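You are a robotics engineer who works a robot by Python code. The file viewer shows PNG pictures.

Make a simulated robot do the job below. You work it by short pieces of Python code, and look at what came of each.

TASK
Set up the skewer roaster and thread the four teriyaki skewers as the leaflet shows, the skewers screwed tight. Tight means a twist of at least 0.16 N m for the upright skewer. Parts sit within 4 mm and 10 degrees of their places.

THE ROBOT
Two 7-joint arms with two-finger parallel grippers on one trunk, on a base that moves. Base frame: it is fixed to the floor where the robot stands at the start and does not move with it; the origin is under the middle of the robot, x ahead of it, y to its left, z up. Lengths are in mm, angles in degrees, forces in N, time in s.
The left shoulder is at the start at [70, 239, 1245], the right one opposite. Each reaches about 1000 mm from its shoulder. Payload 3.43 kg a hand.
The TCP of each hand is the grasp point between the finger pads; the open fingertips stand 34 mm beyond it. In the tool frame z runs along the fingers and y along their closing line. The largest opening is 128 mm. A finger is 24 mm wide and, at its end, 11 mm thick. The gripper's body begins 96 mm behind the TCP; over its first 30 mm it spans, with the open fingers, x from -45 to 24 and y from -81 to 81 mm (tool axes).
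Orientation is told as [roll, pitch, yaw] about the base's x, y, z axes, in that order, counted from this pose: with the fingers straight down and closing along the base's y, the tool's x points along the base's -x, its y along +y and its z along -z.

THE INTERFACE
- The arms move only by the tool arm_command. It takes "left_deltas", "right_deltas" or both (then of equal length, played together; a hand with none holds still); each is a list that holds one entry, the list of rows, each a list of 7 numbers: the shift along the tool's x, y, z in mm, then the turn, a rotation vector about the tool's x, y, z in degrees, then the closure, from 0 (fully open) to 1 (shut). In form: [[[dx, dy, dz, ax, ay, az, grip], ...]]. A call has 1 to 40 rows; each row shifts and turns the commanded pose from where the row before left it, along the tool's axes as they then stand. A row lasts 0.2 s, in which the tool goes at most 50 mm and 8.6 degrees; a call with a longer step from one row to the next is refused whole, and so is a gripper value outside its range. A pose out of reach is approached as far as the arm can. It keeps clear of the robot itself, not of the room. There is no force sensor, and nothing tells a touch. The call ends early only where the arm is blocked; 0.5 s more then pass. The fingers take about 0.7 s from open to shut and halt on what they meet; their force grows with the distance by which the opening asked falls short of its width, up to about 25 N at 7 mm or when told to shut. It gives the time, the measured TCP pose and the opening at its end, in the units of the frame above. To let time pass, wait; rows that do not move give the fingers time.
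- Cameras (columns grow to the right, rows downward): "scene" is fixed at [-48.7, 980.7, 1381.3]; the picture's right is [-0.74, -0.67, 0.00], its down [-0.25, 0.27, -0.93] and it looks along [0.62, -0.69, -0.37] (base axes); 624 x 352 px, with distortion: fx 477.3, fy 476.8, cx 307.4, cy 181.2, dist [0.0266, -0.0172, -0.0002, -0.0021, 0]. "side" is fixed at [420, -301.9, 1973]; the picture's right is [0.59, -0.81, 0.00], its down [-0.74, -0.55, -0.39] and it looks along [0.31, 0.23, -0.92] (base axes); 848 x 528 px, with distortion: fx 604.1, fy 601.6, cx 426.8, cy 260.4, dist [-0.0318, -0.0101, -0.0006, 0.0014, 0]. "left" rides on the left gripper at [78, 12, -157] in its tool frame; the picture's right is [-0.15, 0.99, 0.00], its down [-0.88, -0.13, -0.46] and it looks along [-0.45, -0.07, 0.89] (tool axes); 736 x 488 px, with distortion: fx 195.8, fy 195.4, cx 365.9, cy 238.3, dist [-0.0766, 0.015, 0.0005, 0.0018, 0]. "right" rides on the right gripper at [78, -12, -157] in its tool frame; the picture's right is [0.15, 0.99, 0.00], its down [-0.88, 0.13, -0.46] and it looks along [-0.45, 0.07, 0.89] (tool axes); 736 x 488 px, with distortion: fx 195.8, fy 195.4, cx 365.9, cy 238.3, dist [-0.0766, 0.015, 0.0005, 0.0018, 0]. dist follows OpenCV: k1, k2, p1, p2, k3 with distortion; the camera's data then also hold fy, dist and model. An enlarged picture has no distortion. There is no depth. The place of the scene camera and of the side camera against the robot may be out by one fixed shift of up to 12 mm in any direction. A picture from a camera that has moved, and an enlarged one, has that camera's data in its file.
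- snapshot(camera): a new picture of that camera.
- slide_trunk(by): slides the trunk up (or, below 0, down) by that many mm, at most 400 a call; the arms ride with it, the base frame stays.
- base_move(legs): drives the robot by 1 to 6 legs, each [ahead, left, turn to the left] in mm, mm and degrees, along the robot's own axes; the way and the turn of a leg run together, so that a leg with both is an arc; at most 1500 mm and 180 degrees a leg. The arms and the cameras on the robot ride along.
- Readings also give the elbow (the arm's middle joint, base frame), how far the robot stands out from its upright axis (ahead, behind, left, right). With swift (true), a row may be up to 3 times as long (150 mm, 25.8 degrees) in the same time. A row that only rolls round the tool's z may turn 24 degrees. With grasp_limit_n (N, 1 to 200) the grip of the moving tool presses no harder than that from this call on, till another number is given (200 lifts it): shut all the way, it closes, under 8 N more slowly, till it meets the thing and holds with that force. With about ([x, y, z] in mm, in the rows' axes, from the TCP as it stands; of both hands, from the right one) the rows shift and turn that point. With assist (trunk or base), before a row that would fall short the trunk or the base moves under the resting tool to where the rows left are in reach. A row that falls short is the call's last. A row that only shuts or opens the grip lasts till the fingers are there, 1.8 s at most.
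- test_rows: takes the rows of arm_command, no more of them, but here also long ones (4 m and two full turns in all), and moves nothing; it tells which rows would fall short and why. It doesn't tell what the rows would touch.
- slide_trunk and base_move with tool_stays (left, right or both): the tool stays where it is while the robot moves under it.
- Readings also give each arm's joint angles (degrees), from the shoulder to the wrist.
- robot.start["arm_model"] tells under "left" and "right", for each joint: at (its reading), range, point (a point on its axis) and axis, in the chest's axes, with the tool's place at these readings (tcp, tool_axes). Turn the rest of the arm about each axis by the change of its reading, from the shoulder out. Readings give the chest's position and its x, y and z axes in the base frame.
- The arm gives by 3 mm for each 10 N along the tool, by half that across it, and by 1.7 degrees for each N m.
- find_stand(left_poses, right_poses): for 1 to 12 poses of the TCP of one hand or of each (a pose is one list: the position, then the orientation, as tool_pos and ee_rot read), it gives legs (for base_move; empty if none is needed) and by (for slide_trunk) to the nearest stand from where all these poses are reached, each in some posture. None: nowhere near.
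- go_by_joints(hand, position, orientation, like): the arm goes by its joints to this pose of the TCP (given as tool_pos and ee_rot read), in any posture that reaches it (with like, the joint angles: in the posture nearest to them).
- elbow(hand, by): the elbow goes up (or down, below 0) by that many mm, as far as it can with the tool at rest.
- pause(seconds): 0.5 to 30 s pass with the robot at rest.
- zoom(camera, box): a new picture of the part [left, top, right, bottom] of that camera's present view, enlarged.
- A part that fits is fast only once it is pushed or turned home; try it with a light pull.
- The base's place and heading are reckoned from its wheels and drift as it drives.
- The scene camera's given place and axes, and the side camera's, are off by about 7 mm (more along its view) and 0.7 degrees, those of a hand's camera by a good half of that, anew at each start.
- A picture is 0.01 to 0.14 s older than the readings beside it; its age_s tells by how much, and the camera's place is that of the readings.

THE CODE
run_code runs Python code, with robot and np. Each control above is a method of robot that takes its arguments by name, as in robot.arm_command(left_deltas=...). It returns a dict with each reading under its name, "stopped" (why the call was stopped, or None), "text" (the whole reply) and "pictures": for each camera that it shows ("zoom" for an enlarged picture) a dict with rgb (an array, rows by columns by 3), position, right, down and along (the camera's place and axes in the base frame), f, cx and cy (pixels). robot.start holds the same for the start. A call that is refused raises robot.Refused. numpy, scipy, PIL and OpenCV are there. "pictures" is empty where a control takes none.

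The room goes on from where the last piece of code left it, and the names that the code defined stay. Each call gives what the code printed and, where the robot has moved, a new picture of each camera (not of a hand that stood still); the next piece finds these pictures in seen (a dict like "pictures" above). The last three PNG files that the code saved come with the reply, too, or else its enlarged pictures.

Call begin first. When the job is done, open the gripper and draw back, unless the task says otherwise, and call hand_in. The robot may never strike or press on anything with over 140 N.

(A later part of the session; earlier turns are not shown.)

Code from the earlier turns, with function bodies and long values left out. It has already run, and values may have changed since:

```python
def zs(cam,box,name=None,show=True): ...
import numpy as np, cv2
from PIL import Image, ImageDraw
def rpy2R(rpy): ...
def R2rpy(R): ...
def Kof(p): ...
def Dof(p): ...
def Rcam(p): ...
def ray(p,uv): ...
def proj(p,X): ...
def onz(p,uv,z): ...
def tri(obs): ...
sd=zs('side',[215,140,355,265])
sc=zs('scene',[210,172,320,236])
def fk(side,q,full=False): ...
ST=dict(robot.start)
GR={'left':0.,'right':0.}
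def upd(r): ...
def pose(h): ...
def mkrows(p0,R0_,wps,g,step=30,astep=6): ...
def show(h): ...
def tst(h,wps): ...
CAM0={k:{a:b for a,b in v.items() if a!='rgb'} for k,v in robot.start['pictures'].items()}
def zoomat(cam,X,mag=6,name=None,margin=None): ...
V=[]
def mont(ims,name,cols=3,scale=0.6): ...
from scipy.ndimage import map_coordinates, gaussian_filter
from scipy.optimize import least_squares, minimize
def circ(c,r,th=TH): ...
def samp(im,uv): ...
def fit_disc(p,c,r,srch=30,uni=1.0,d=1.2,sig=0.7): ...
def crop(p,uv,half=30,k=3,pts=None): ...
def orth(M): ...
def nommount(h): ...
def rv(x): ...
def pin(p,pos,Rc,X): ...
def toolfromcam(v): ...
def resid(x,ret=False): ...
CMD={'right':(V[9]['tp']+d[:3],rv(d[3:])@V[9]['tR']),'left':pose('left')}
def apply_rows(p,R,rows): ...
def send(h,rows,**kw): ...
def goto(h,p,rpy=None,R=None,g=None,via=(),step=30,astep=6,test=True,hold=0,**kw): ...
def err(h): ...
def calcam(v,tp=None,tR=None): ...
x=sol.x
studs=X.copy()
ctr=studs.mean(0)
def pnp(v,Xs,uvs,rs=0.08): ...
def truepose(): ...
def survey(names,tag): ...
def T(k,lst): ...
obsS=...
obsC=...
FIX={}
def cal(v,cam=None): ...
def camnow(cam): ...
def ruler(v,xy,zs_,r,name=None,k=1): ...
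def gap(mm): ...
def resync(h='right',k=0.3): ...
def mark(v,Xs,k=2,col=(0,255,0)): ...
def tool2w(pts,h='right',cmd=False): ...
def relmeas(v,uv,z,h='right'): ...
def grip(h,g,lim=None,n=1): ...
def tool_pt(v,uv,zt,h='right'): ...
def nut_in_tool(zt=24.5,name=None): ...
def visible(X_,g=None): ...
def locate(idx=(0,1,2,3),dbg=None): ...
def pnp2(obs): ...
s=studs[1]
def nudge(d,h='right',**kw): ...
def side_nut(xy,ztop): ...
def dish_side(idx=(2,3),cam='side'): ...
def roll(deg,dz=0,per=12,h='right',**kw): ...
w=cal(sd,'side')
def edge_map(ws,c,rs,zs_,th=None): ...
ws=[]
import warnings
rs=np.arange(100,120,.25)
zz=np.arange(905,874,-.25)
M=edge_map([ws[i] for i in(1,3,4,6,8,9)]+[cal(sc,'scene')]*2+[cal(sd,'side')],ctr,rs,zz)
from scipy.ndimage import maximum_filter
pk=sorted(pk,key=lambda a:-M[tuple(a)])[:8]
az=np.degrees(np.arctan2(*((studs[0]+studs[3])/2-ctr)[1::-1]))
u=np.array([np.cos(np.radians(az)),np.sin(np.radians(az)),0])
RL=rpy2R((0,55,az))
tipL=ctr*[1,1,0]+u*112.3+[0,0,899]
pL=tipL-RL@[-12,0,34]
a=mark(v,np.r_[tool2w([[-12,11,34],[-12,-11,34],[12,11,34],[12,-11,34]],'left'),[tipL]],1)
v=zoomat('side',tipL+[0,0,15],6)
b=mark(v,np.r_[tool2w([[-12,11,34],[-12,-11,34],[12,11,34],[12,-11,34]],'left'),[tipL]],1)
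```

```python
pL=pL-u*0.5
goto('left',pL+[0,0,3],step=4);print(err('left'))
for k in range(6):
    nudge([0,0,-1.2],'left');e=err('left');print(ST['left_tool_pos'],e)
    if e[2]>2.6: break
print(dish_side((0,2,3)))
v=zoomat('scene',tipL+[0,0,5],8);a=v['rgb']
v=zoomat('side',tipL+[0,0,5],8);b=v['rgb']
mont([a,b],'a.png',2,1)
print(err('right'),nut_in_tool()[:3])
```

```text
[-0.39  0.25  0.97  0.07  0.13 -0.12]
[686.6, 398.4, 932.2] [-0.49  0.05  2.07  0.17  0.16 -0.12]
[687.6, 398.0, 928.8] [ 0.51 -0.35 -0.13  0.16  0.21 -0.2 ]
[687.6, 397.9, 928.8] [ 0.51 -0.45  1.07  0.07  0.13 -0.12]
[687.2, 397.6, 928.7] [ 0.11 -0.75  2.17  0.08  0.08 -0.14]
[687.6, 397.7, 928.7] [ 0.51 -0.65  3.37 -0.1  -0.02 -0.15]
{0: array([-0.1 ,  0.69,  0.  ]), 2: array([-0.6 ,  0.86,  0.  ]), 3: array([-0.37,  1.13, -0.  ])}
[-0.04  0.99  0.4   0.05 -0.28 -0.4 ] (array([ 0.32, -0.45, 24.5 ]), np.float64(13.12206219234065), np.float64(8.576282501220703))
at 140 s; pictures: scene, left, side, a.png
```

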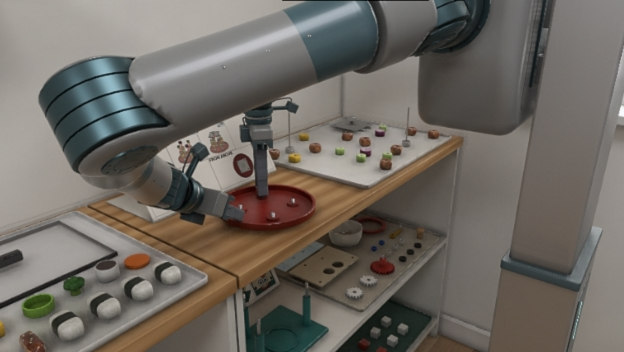

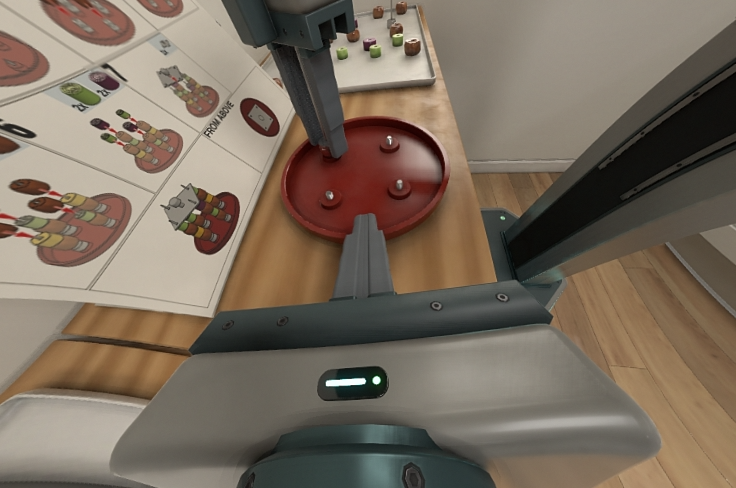

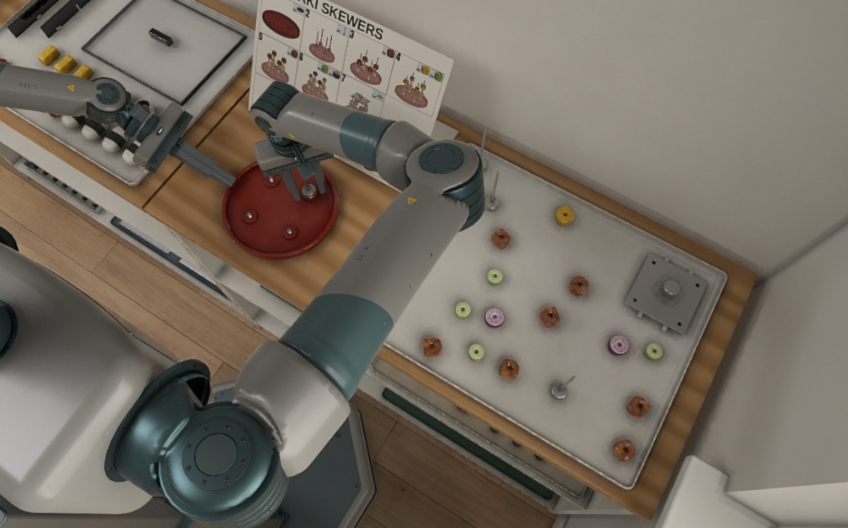

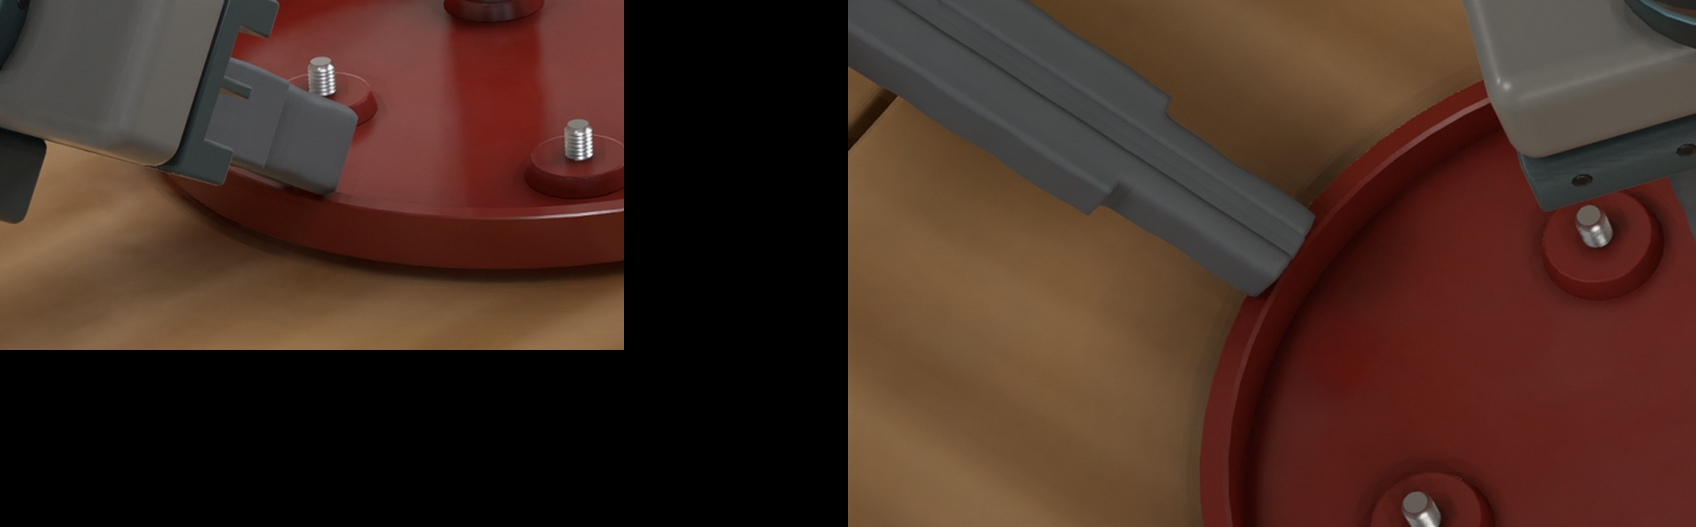

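```python
ZT=22.7
def centre_nut(zt=ZT,tol=0.35,n=2):
    for i in range(n+1):
        c,r_,s_,im=nut_in_tool(zt)
        if abs(r_-12.9)>0.5 or np.hypot(*c[:2])>3.5: raise RuntimeError(('nut fit',c,r_,s_))
        if np.hypot(*c[:2])<tol or i==n: break
        nudge(CMD['right'][1]@[c[0],c[1],0]*0.8)
    return c,r_
def stroke(deg=300,sub=60,force=15,back=True,name=None,s=None):
    print('centre',centre_nut(),ST['right_tool_pos'])
    grip('right',1,force);ims=[nut_in_tool(ZT)[3]];print(' gap',ST['right_finger_gap'],err('right'))
    for k in range(int(round(deg/sub))):
        roll(sub,1.25*sub/360,per=12)
        c,r_,s_,im=nut_in_tool(ZT);ims.append(im)
        print(' ',k,'z',ST['right_tool_pos'][2],'err',err('right'),'gap',ST['right_finger_gap'],'J7',ST['right_joint angles'][6],'nut',c[:2],round(r_,2),'elb',ST['right_elbow'][2])
    if name: mont([i[40:340] for i in ims],name,3,0.8)
    if back:
        grip('right',gap(40));a=zoomat('scene',s,12)['rgb'];roll(-deg,0,per=20);return a
a=stroke(s=s,name='a.png');b=stroke(s=s);mont([a,b],'b.png',2,1);print(dish_side())
```

```text
centre (array([ 0.27,  0.  , 22.7 ]), np.float64(12.97426939448381)) [770.7, 232.7, 936.8]
 gap 26.5 [ 0.21  0.06  0.9   0.02 -0.14 -0.4 ]
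  0 z 936.7 err [ 0.11  0.26  0.91 -0.11 -0.09  0.1 ] gap 26.5 J7 -81.7 nut [ 0.47 -0.07] 13.04 elb 1244.4
  1 z 937.1 err [ 0.81  1.76  1.52  0.13 -0.05 -0.  ] gap 26.5 J7 -22.8 nut [ 0.4  -0.52] 12.96 elb 1225.8
  2 z 936.9 err [ 1.01  1.76  1.52  0.   -0.    0.1 ] gap 26.5 J7 35.4 nut [ 0.84 -0.07] 13.16 elb 1195.6
  3 z 936.7 err [ 1.21  1.46  1.53  0.12  0.19 -0.  ] gap 26.5 J7 92.4 nut [ 0.99 -0.25] 12.97 elb 1158.9
  4 z 935.6 err [ 0.61  0.36  0.64  0.27 -0.1  -0.3 ] gap 26.5 J7 148.4 nut [ 0.82 -0.13] 13.04 elb 1117.6
centre (array([ 0.  , -0.03, 22.7 ]), np.float64(13.031103445407863)) [770.2, 233.2, 936.9]
 gap 26.9 [ 0.26  1.83  2.14 -0.12 -0.16 -0.3 ]
  0 z 936.7 err [-0.64  2.53  1.95  0.16 -0.42 -0.3 ] gap 26.9 J7 -80.5 nut [-0.09 -0.39] 13.01 elb 1252.7
  1 z 937.8 err [-1.24  0.73  3.26  0.53 -0.19 -0.1 ] gap 26.9 J7 -21.9 nut [ 0.16 -0.28] 13.06 elb 1224.9
  2 z 938.1 err [ 1.16  3.13  3.77  0.35 -0.37 -0.5 ] gap 26.9 J7 36.4 nut [ 0.49 -0.15] 13.0 elb 1199.6
  3 z 937.8 err [ 0.86  0.73  3.67  0.05 -0.51 -0.3 ] gap 26.9 J7 93.4 nut [ 0.71 -0.38] 12.86 elb 1159.0
  4 z 937.5 err [ 0.26  0.03  3.58 -0.05 -0.36  0.  ] gap 26.8 J7 148.8 nut [ 0.57 -0.67] 13.03 elb 1122.3
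{2: array([-1.27,  0.03,  0.  ]), 3: array([-0.17,  0.48, -0.  ])}
at 168 s; pictures: scene, right, side, a.png, b.png
```

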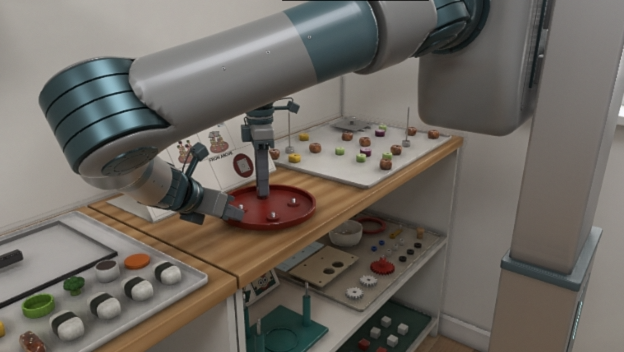

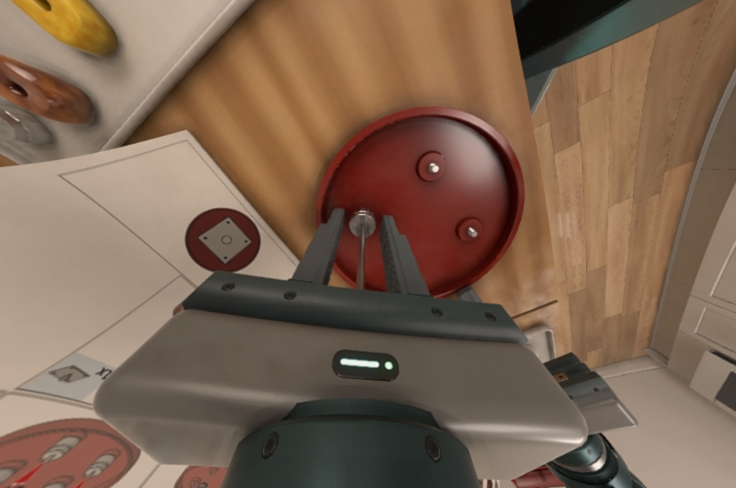

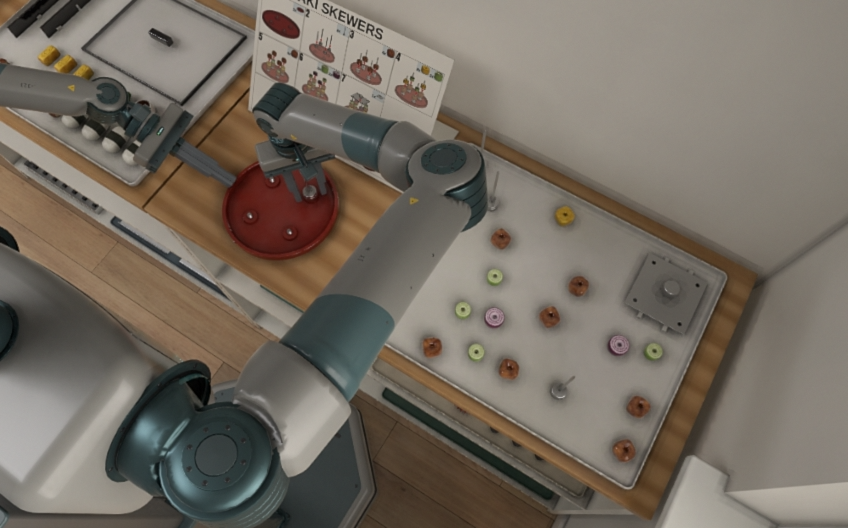

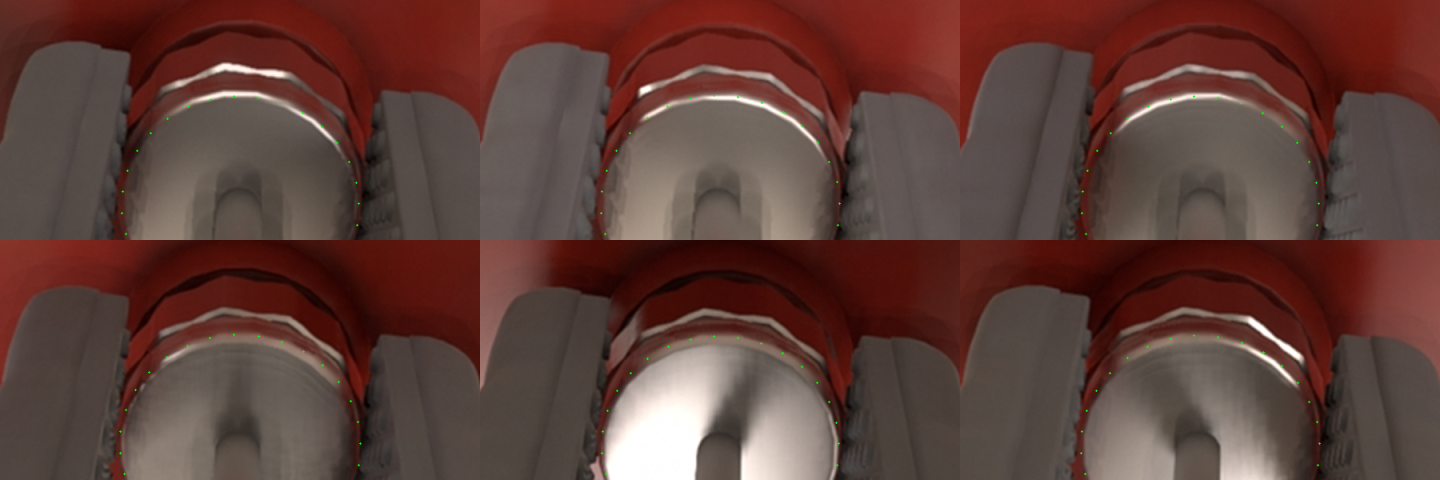

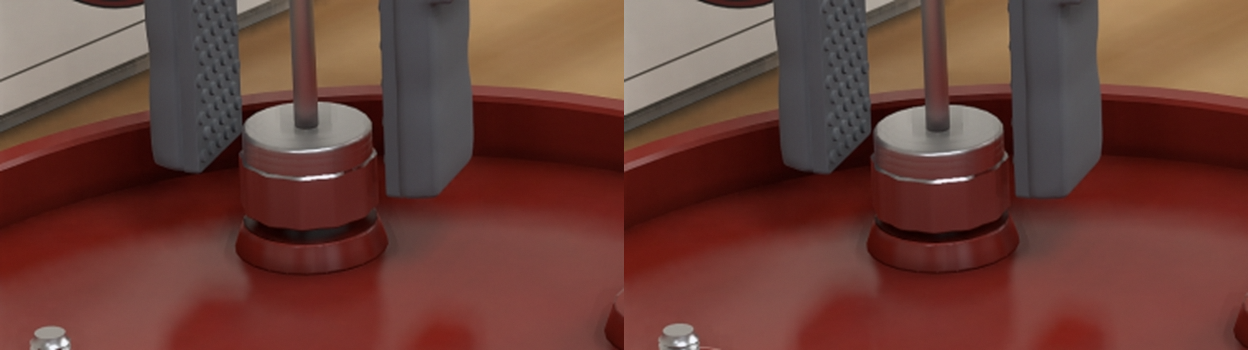

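```python
show('right');show('left');print(err('right'),err('left'),ST['chest axes'],ST['robot x, y, heading'])
print(nut_in_tool(ZT)[:3])
for k in range(3):
    send('right',[[0]*6+[GR['right']]]*3);print(ST['right_tool_pos'],err('right'),err('left'),ST['chest position'])
nudge([0,0,5]);print(ST['right_tool_pos'],err('right'),err('left'),ST['chest position'])
nudge([0,0,-5]);print(ST['right_tool_pos'],err('right'),err('left'),ST['chest position'])
print(dish_side())
```

```text
right [769.7, 232.1, 937.2] [-0.1, -0.3, 54.7] gap 39.7 q [81.2, 4.6, -105.3, 92.2, -100.2, 74.3, -140.1] elb [761.1, -95.5, 1269.4] chest [252.8, 111.4, 1344.1] t 167.7
left [688.8, 398.1, 928.2] [-0.1, 55.2, 102.7] gap 0.0 q [58.5, 70.6, -97.8, 109.9, -43.1, 29.0, -91.6] elb [417.1, 756.5, 1248.6] chest [252.8, 111.4, 1344.1] t 167.7
[ 0.06  0.53  3.28  0.19 -0.25 -0.3 ] [ 1.71 -0.25  2.87 -0.18 -0.1  -0.07] [[0.9971, 0.0759, -0.0033], [-0.0759, 0.9971, -0.0017], [0.0032, 0.002, 1.0]] [247.7, 110.6, 4.6]
(array([ 1.21,  0.07, 22.7 ]), np.float64(13.06293564055287), np.float64(8.706480026245117))
[771.1, 232.0, 937.3] [ 1.46  0.43  3.38  0.19 -0.25 -0.4 ] [ 1.71 -0.25  2.87 -0.18 -0.1  -0.07] [252.8, 111.4, 1344.2]
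[771.0, 232.0, 937.2] [ 1.36  0.43  3.28  0.19 -0.25 -0.4 ] [ 1.71 -0.25  2.87 -0.18 -0.1  -0.07] [252.8, 111.4, 1344.2]
[771.1, 231.9, 937.3] [ 1.46  0.33  3.38  0.19 -0.25 -0.4 ] [ 1.71 -0.25  2.87 -0.18 -0.1  -0.07] [252.8, 111.4, 1344.2]
[768.1, 233.0, 943.0] [-1.54  1.43  4.08  0.19 -0.25 -0.4 ] [ 1.71 -0.25  2.87 -0.18 -0.1  -0.07] [252.7, 111.4, 1344.2]
[768.2, 231.6, 937.6] [-1.44  0.03  3.68  0.19 -0.25 -0.4 ] [ 1.71 -0.25  2.87 -0.18 -0.1  -0.07] [252.8, 111.4, 1344.2]
{2: array([-1.27,  0.04,  0.  ]), 3: array([-0.2,  0.5, -0. ])}
at 171 s; pictures: scene, side, 399_zoom.png, 405_zoom.png, 406_zoom.png
```

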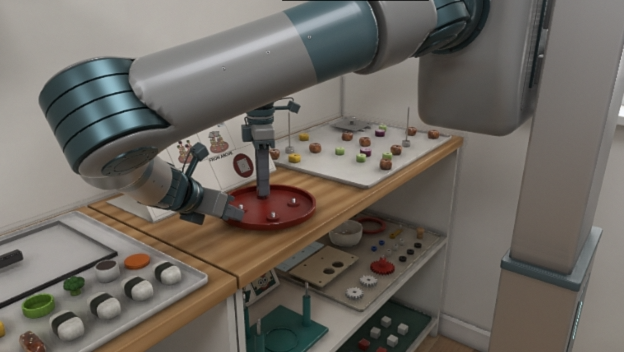

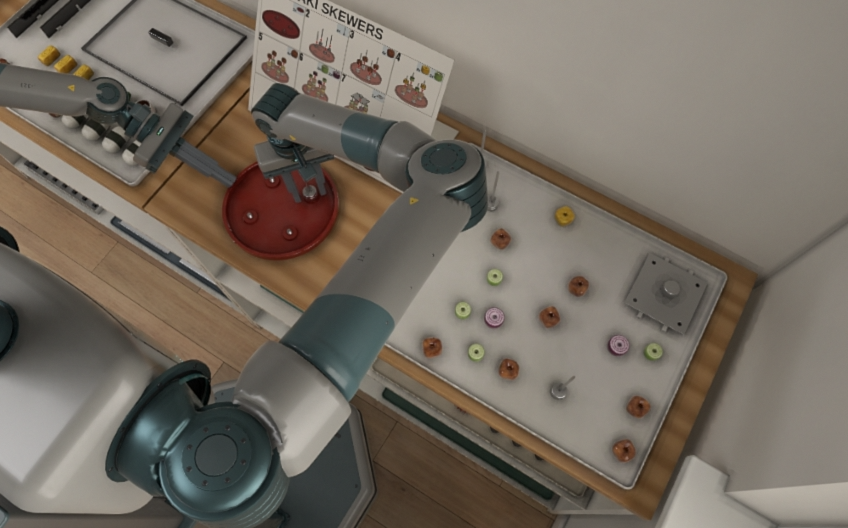

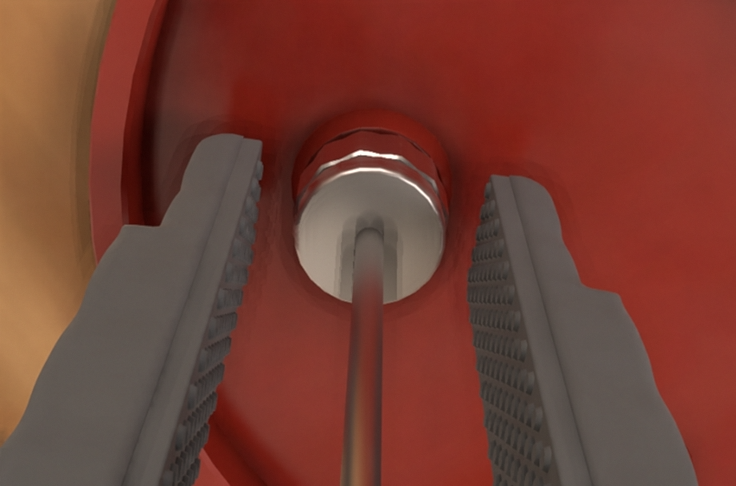

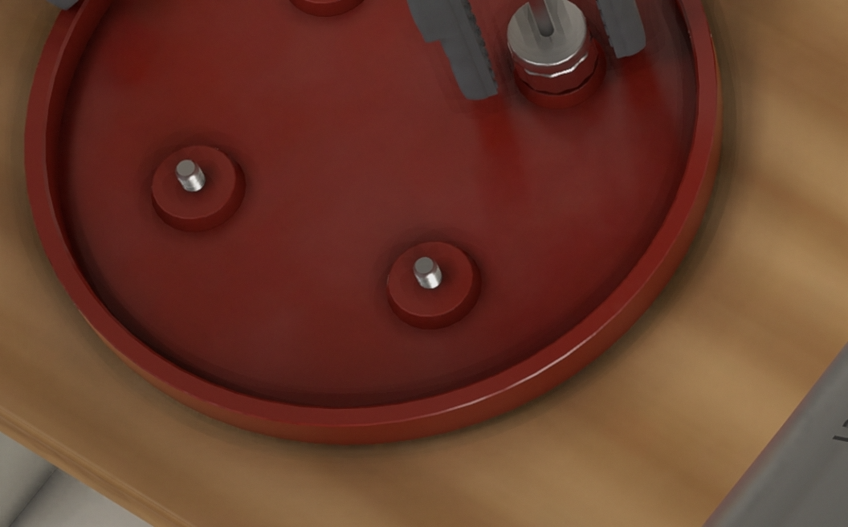

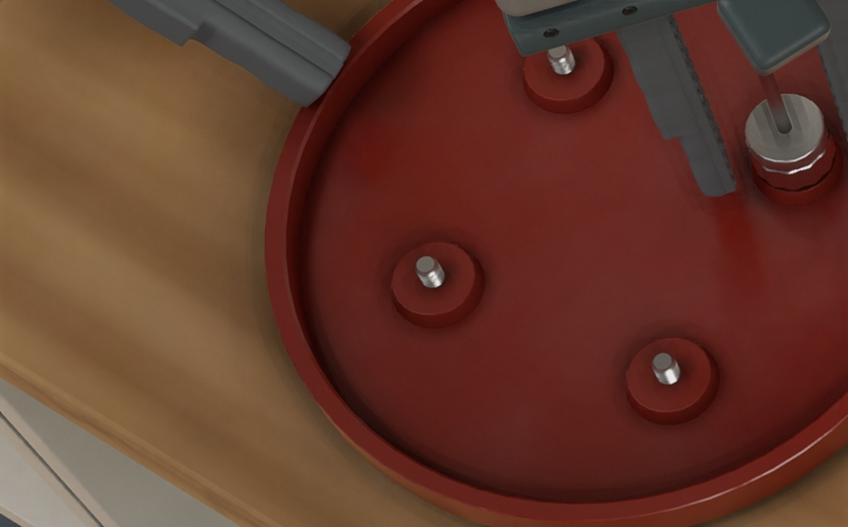

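```python
studsA=studs.copy()
for cam,obs,pic in(('side',obsS,sd),('scene',obsC,sc)):
    w=cal(pic,cam)
    for i in range(4):
        uv=fit_disc(w,studsA[i],2.8,srch=8)[0];print(cam,i,uv,obs[i][1]);obs[i]=(pic,uv,studsA[i],.15)
    c0=CAM0[cam];Rc0=orth(Rcam(c0))
    def f(d):
        o=[d[:3]/12,d[3:]/0.7]
        for p,uv,Xw,s in obs:
            dist=np.linalg.norm(Xw-c0['position']);o.append((pin(p,c0['position']+d[:3],rv(d[3:])@Rc0,Xw)[0]-uv)*dist/p['f']/s)
        return np.concatenate(o)
    so=least_squares(f,np.zeros(6));print(cam,so.x,so.fun[6:].reshape(-1,2).T)
    FIX[cam]=(c0['position']+so.x[:3],rv(so.x[3:])@Rc0)
def rigid(A,B,Xs):
    a,b=A.mean(0),B.mean(0);A0=A-a;B0=B-b
    t=np.arctan2((A0[:,0]*B0[:,1]-A0[:,1]*B0[:,0]).sum(),(A0[:,:2]*B0[:,:2]).sum());R=rv([0,0,np.degrees(t)])
    out=(Xs-a)@R.T+b;out[:,2]=Xs[:,2];return out,np.degrees(t),np.abs(A0@R.T-B0)[:,:2].max()
def upd_dish(idx,cam='side'):
    global studs,ctr
    d=dish_side(idx,cam);B=np.array([studs[i]+d[i] for i in idx]);new,t,e=rigid(studsA[list(idx)],B,studsA)
    print('dish moved',new.mean(0)-ctr,'total turn',round(t,2),'res',round(e,2));studs=new;ctr=new.mean(0)
upd_dish((0,2,3));s=studs[1]
def resync(h='right',k=0.7):
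    e=err(h);CMD[h]=(CMD[h][0]+k*e[:3],rv(k*e[3:])@CMD[h][1])
CMD['right']=(CMD['right'][0]+[0,0.5,3.5],rv([.15,-.25,-.35])@CMD['right'][1])
goto('right',(s[0],s[1],933.7),(0,0,54.7),test=False);print(err('right'))
a=stroke(s=s,name='a.png');Image.fromarray(a).save('b.png');print(dish_side(),err('right'))
```

```text
side 0 [362.82 159.66] (365, 160)
side 1 [528.36 222.34] (530, 222)
side 2 [440.45 378.13] (443, 378)
side 3 [271.65 311.36] (274, 312)
side [-0.21 -1.44 -9.63 -0.01 -0.15 -0.79] [[ 0.03  0.55  0.28 -0.58 -0.13 -0.31 -0.31 -0.78  0.06  0.07  0.04]
 [-0.63  0.58 -0.45  0.49  0.17  0.59 -0.54 -0.35  0.12  0.67 -0.49]]
scene 0 [174.88 178.5 ] (176, 179)
scene 1 [292.28 106.13] (292, 106)
scene 2 [462.29 144.06] (463, 144)
scene 3 [352.09 221.45] (352, 221)
scene [  4.59  -1.64 -10.48   0.39   0.15  -0.42] [[ 0.57 -0.19 -0.46 -0.02  0.39  0.15 -1.15  1.01  0.44]
 [-0.3  -0.21 -0.34  0.69  0.39  0.49  0.25 -0.07 -0.14]]
dish moved [-0.23 -1.59  0.  ] total turn -0.82 res 0.5
[-2.52 -1.55  0.9  -0.33  0.23 -0.1 ]
centre (array([ 0.51, -0.12, 22.7 ]), np.float64(13.13945759196692)) [770.8, 232.9, 933.9]
 gap 26.6 [ 0.11 -0.1   0.4   0.02 -0.14  0.1 ]
  0 z 932.6 err [-0.89 -1.4  -0.89 -0.11 -0.09  0.4 ] gap 26.6 J7 -81.4 nut [ 0.78 -0.18] 13.0 elb 1249.5
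  1 z 931.8 err [ 0.11 -0.2  -1.48 -0.54 -0.03  0.2 ] gap 26.6 J7 -22.4 nut [ 0.72 -0.09] 12.97 elb 1227.2
  2 z 932.2 err [-1.49 -0.3  -0.88 -0.47  0.21 -0.1 ] gap 26.6 J7 36.0 nut [ 0.81 -0.21] 12.89 elb 1197.7
  3 z 931.8 err [-1.39 -0.3  -1.07 -0.18  0.22  0.1 ] gap 26.6 J7 93.3 nut [0.99 0.05] 12.82 elb 1163.5
  4 z 932.2 err [-0.99 -0.3  -0.46 -0.13  0.27  0.  ] gap 26.6 J7 149.3 nut [ 0.98 -0.11] 12.84 elb 1125.4
{2: array([0.33, 0.29, 0.  ]), 3: array([0.14, 0.27, 0.  ])} [-0.59  0.1   0.44 -0.14 -0.02  0.2 ]
at 187 s; pictures: scene, right, side, a.png, b.png
```

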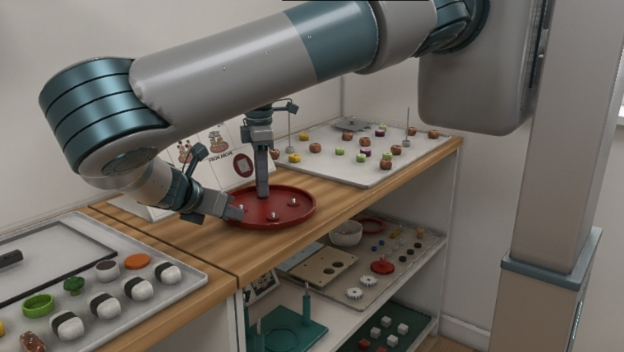

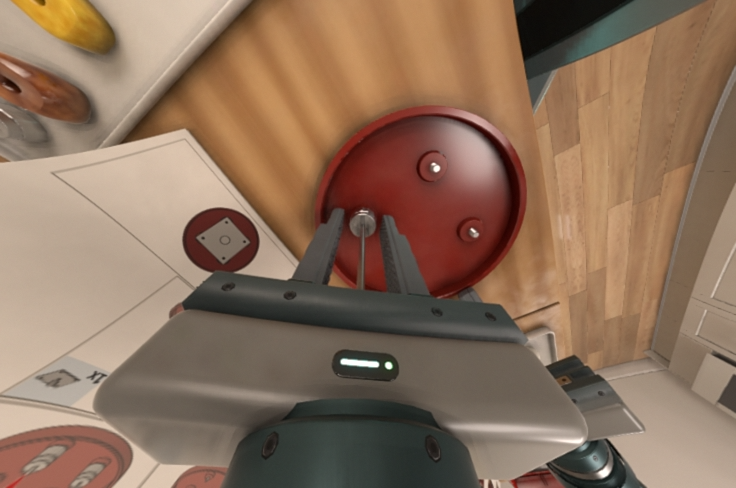

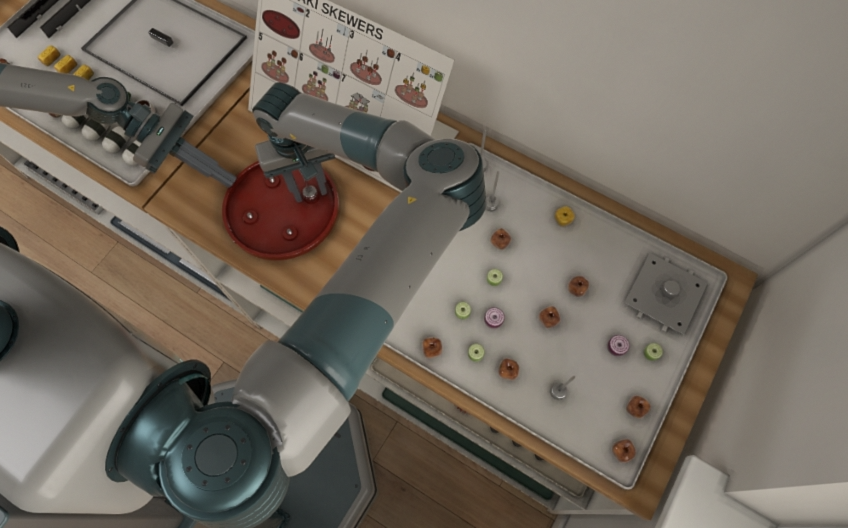

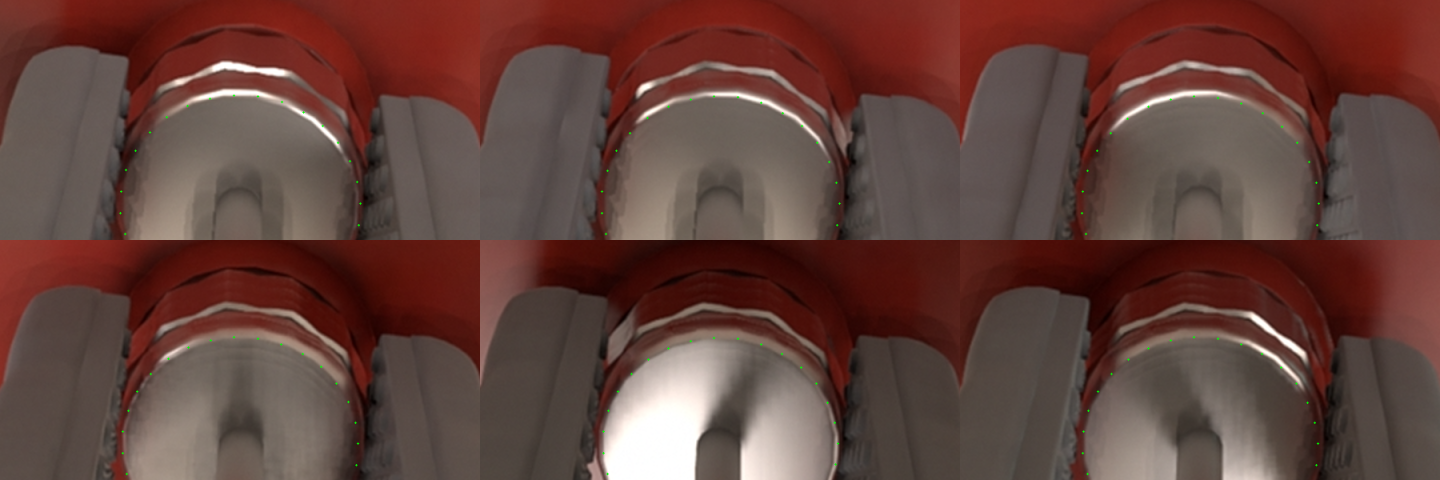

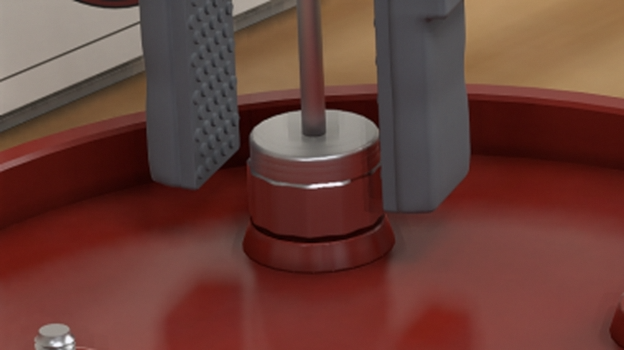

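```python
def poly_phase(w,c,ztop,up,az0,span=50,zs_=(6.2,17.8)):
    """phase (vertex azimuth mod 30) of the 12-gon; w calibrated picture, up=+1 if z is up (world), -1 in the tool frame"""
    im=gaussian_filter(w['rgb'].astype(np.float32),(.8,.8,0));G=np.sqrt(np.sqrt((np.gradient(im,axis=0)**2+np.gradient(im,axis=1)**2).sum(-1)))
    th=np.radians(az0+np.linspace(-span,span,120));best=[]
    for ph in np.arange(0,30,1.):
        a=(np.degrees(th)-ph)%30-15;r=13.9/np.cos(np.radians(a));tot=0
        for dz in zs_:
            sc_=[]
            for dd in np.arange(-2,2.1,.25):
                X_=np.c_[c[0]+r*np.cos(th),c[1]+r*np.sin(th),np.full(len(th),ztop-up*(dz+dd))]
                uv=pin(w,w['position'],Rcam(w),X_);sc_.append(map_coordinates(G,[uv[:,1],uv[:,0]],order=1).mean())
            tot+=max(sc_)
        best.append(tot)
    best=np.array(best);z=(best*np.exp(2j*np.pi*np.arange(30)/30)).sum()
    return (np.angle(z)/(2*np.pi)*30)%30,abs(z)/15
def nut_full(zt=ZT):
    v=zoomat('right',tool2w([0,0,zt]));w=calcam(v,np.zeros(3),np.eye(3))
    uv,r_,s_,pts=fit_disc(w,[0,0,zt],13,srch=20,uni=0);c=onz(w,uv,zt)
    return c,r_,poly_phase(w,c,zt,-1,0),crop(v,uv,150,2)[40:300]
def fine(maxdeg=300,sub=20,force=15,didx=(2,3),name='a.png',closed=False):
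    if not closed:
        print('centre',centre_nut(),ST['right_tool_pos']);grip('right',1,force)
    c,r_,(ph0,q),im=nut_full();ims=[im];g0=ST['right_finger_gap'];d0=dish_side(didx);print('start',g0,ph0,q,err('right'));tot=0;slip=0;last=ph0
    while tot<maxdeg:
        roll(sub,1.25*sub/360,per=7);tot+=sub
        c,r_,(ph,q),im=nut_full();ims.append(im);d=dish_side(didx);dm=max(np.linalg.norm(d[i]-d0[i]) for i in didx)
        slip=(ph0-ph+5)%30-5
        print(tot,'err',err('right'),'gap',ST['right_finger_gap'],'slip',round(slip,1),round(q,2),'dish',round(dm,2),'J7',ST['right_joint angles'][6])
        if slip>4 or dm>2.5 or abs(ST['right_finger_gap']-g0)>0.45: break
    if name: mont(ims[-6:],name,3,0.8)
    return tot
tot=fine()
```

```text
centre (array([ 0.86, -0.35, 22.7 ]), np.float64(13.004342610435552)) [769.6, 232.7, 934.2]
start 26.7 14.296216710608848 0.6076170623131232 [-0.66  0.06  1.74 -0.34 -0.13  0.2 ]
20 err [-0.76  0.16  1.71 -0.3  -0.09  0.3 ] gap 26.7 slip 0.3 0.58 dish 0.04 J7 -120.7
40 err [-0.76  0.26  1.68 -0.34  0.12  0.4 ] gap 26.7 slip 0.4 0.48 dish 0.02 J7 -101.2
60 err [-0.66  0.36  1.65 -0.16  0.42  0.3 ] gap 26.7 slip 0.7 0.45 dish 0.03 J7 -81.8
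80 err [-0.66  0.56  1.62 -0.23  0.22  0.2 ] gap 26.7 slip 0.7 0.42 dish 0.03 J7 -61.7
100 err [-0.56  0.76  1.59 -0.21  0.21  0.2 ] gap 26.7 slip -0.6 0.55 dish 0.04 J7 -42.0
120 err [-0.56  0.56  1.56 -0.09 -0.04  0.1 ] gap 26.7 slip -0.2 0.61 dish 0.03 J7 -22.3
140 err [-0.46  0.56  1.63 -0.1  -0.01  0.1 ] gap 26.7 slip 3.8 0.07 dish 0.04 J7 -2.7
160 err [-0.26  0.56  1.6  -0.    0.    0.1 ] gap 26.7 slip 1.5 0.53 dish 0.07 J7 16.7
180 err [ 0.54  2.06  2.27 -0.14 -0.02 -0.1 ] gap 26.7 slip 1.6 0.38 dish 0.05 J7 36.0
200 err [ 0.54  1.96  2.24  0.03  0.14 -0.1 ] gap 26.7 slip 1.2 0.46 dish 0.07 J7 55.3
220 err [-1.56  0.36  1.31 -0.05  0.19  0.5 ] gap 27.3 slip 9.2 0.78 dish 0.05 J7 74.2
at 201 s; pictures: scene, right, side, a.png
```

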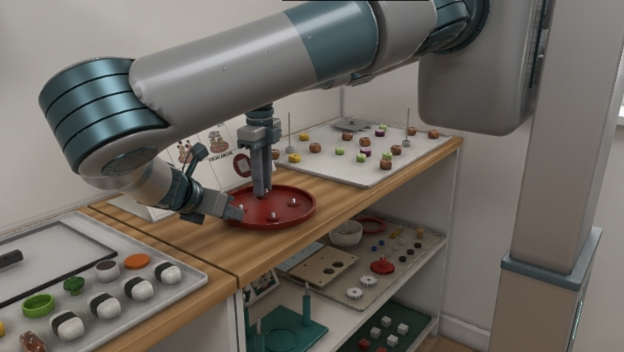

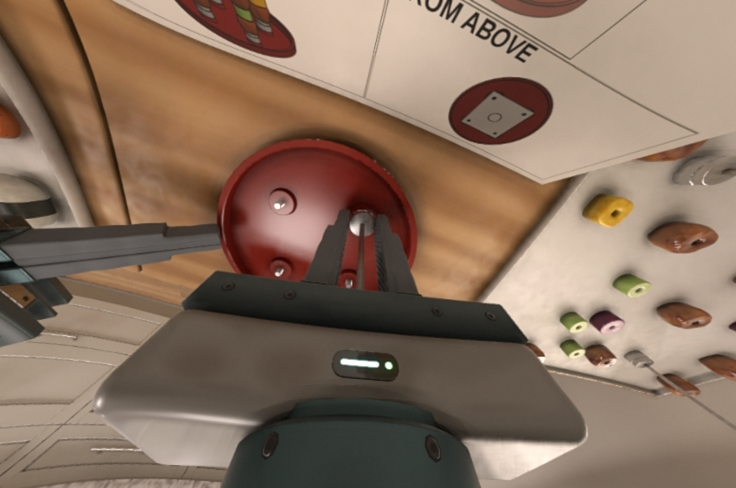

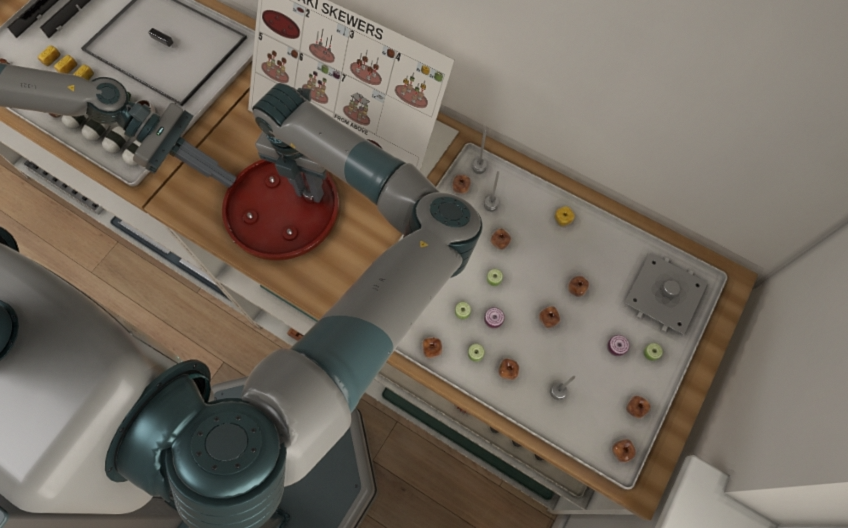

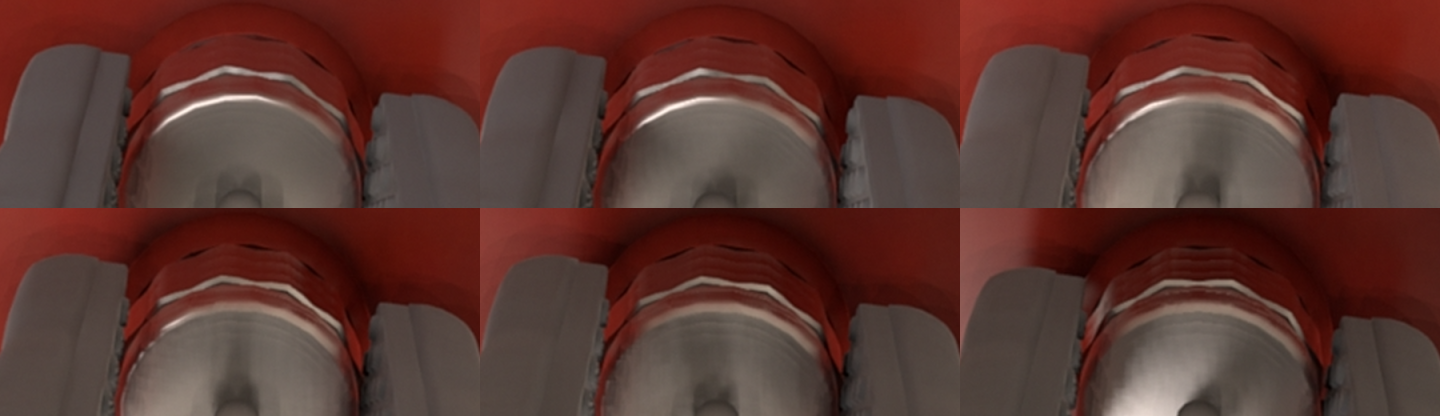

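```python
def yawcam():
    """yaw of the hand from the hand camera, against the studs in sight"""
    L_=locate(tuple(i for i in range(4) if i not in DONE))
    return None if L_ is None else (R2rpy(L_[1])[2],L_[2])
def snapR():
    p=zs('right',[184,20,552,264]);p['cam']='right';return p
def relrot(a,b):
    """rotation about tool z between two zooms of the table plane"""
    def top(p):
        g=np.arange(-170,170,.5);Xg,Yg=np.meshgrid(g,g);w=calcam(p,np.zeros(3),np.eye(3))
        uv=pin(w,w['position'],Rcam(w),np.c_[Xg.ravel(),Yg.ravel(),np.full(Xg.size,50.)]).astype(np.float32)
        im=cv2.remap(cv2.cvtColor(p['rgb'],cv2.COLOR_RGB2GRAY).astype(np.float32),uv[:,0].reshape(Xg.shape),uv[:,1].reshape(Xg.shape),cv2.INTER_LINEAR,borderValue=np.nan)
        m=np.isfinite(im)&((Xg>18)|((Xg>-20)&(abs(Yg)>60)));im=np.nan_to_num(im)
        m=cv2.erode(m.astype(np.uint8),np.ones((15,15),np.uint8));return im-gaussian_filter(im,4),m
    A,ma=top(a);B,mb=top(b);W=np.eye(2,3,dtype=np.float32)
    cc,W=cv2.findTransformECC(A*ma,B*mb,W,cv2.MOTION_EUCLIDEAN,(3,200,1e-7),ma&mb,5)
    return np.degrees(np.arctan2(W[1,0],W[0,0])),cc
DONE={1}
a=snapR();print(ST['right_ee_rot'],ST['right_joint angles'])
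grip('right',gap(40));b=snapR();print(ST['right_ee_rot'],ST['right_joint angles'],relrot(a,b))
print(nut_full()[:3])
Image.fromarray(zoomat('scene',s,12)['rgb']).save('a.png')
```

```text
[0.0, -0.2, -164.8] [67.0, 5.9, -87.0, 91.7, -112.8, 91.1, 74.2]
[0.5, 0.0, -165.4] [67.0, 5.7, -87.1, 91.5, -113.0, 91.5, 74.8] (np.float32(-0.5009703), 0.947555119975133)
(array([ 1.66, -1.19, 22.7 ]), np.float64(13.133666656885264), (np.float64(3.9816944237955734), np.float64(0.7722631163697888)))
at 202 s; pictures: scene, right, side, a.png
```

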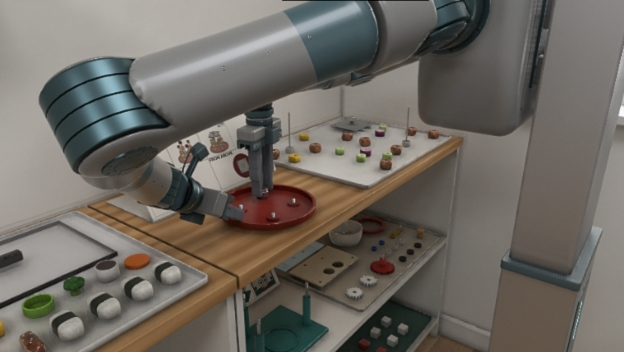

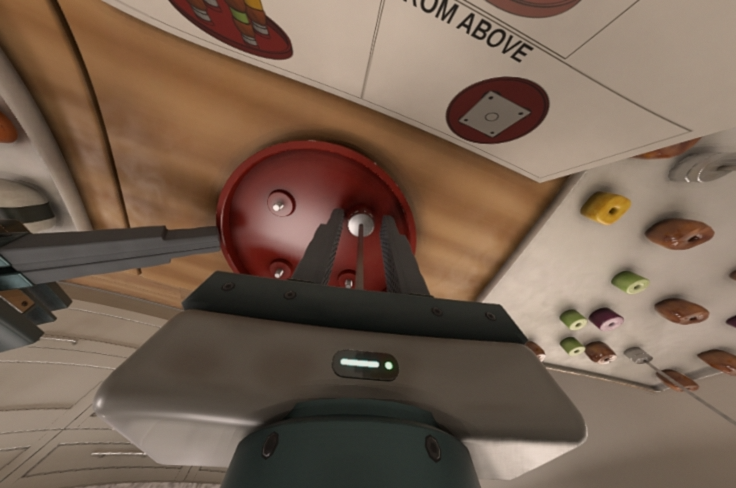

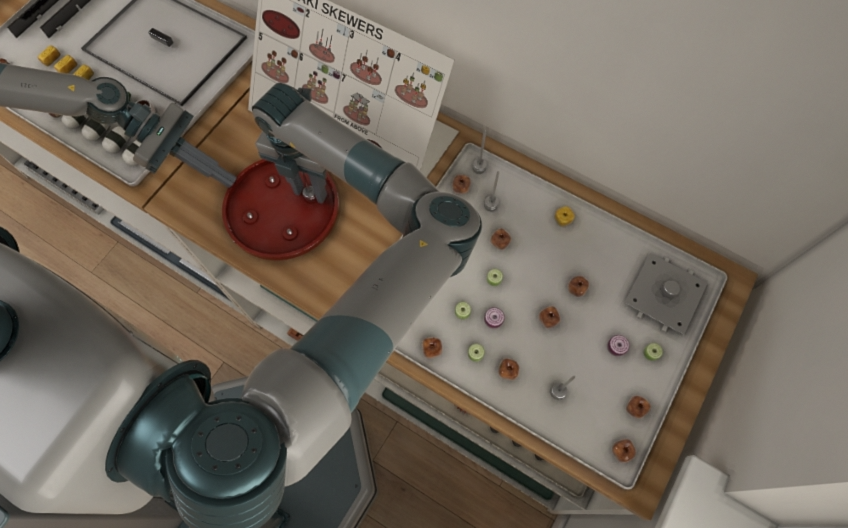

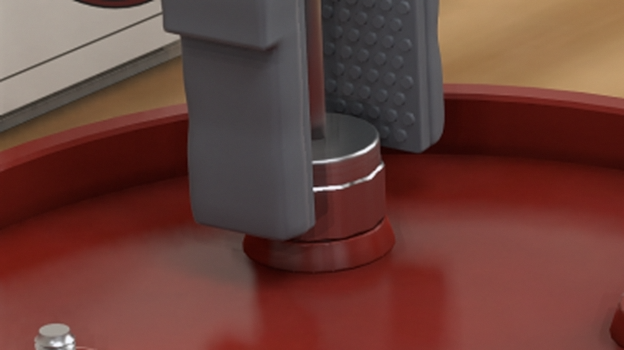

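```python
def confirm(force=17,deg=9):
    c,r_,(ph,q),im=nut_full();roll((ph-15+15)%30-15,0,per=7);resync(k=0.6)
    nudge([0,0,932.3-ST['right_tool_pos'][2]]);print('centre',centre_nut(),ST['right_tool_pos'])
    ph0=nut_full()[2][0];grip('right',1,force);y0=err('right')[5];g0=ST['right_finger_gap']
    for k in range(3):
        roll(deg/3,0,per=3);print('  lag',round(err('right')[5]-y0,2),'gap',g0,ST['right_finger_gap'],'slip',round((ph0-nut_full()[2][0]+5)%30-5,1))
    a=snapR();y1=ST['right_ee_rot'][2];grip('right',gap(40));b=snapR();rr=relrot(a,b)
    print('  springback read',round(y1-ST['right_ee_rot'][2],2),'cam',rr,'-> N m',round(abs(rr[0])/1.7,2),'nut turned',round(deg-(ph0-nut_full()[2][0]+5)%30+5,1))
confirm()
resync();goto('right',(s[0],s[1],1085),step=15)
upd_dish((0,2,3));s=studs[1]
v=zoomat('scene',s+[0,0,0],12);ruler(v,s[:2],[909.2,891.2],[12.5,14.2],'a.png',2)
v=zoomat('scene',s+[0,0,60],6);Image.fromarray(mark(v,[[s[0],s[1],1025]])).save('b.png')
```

```text
centre (array([-0.06,  0.15, 22.7 ]), np.float64(13.134366061485075)) [770.4, 233.7, 932.5]
  lag 0.9 gap 26.7 26.8 slip 2.3
  lag 0.9 gap 26.7 27.1 slip 4.9
  lag 0.8 gap 26.7 27.5 slip 8.2
  springback read 0.6 cam (np.float32(-0.616898), 0.9766154704947558) -> N m 0.36 nut turned -0.4
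dish moved [0.16 0.35 0.  ] total turn -0.7 res 0.06
at 210 s; pictures: scene, right, side, a.png, b.png
```

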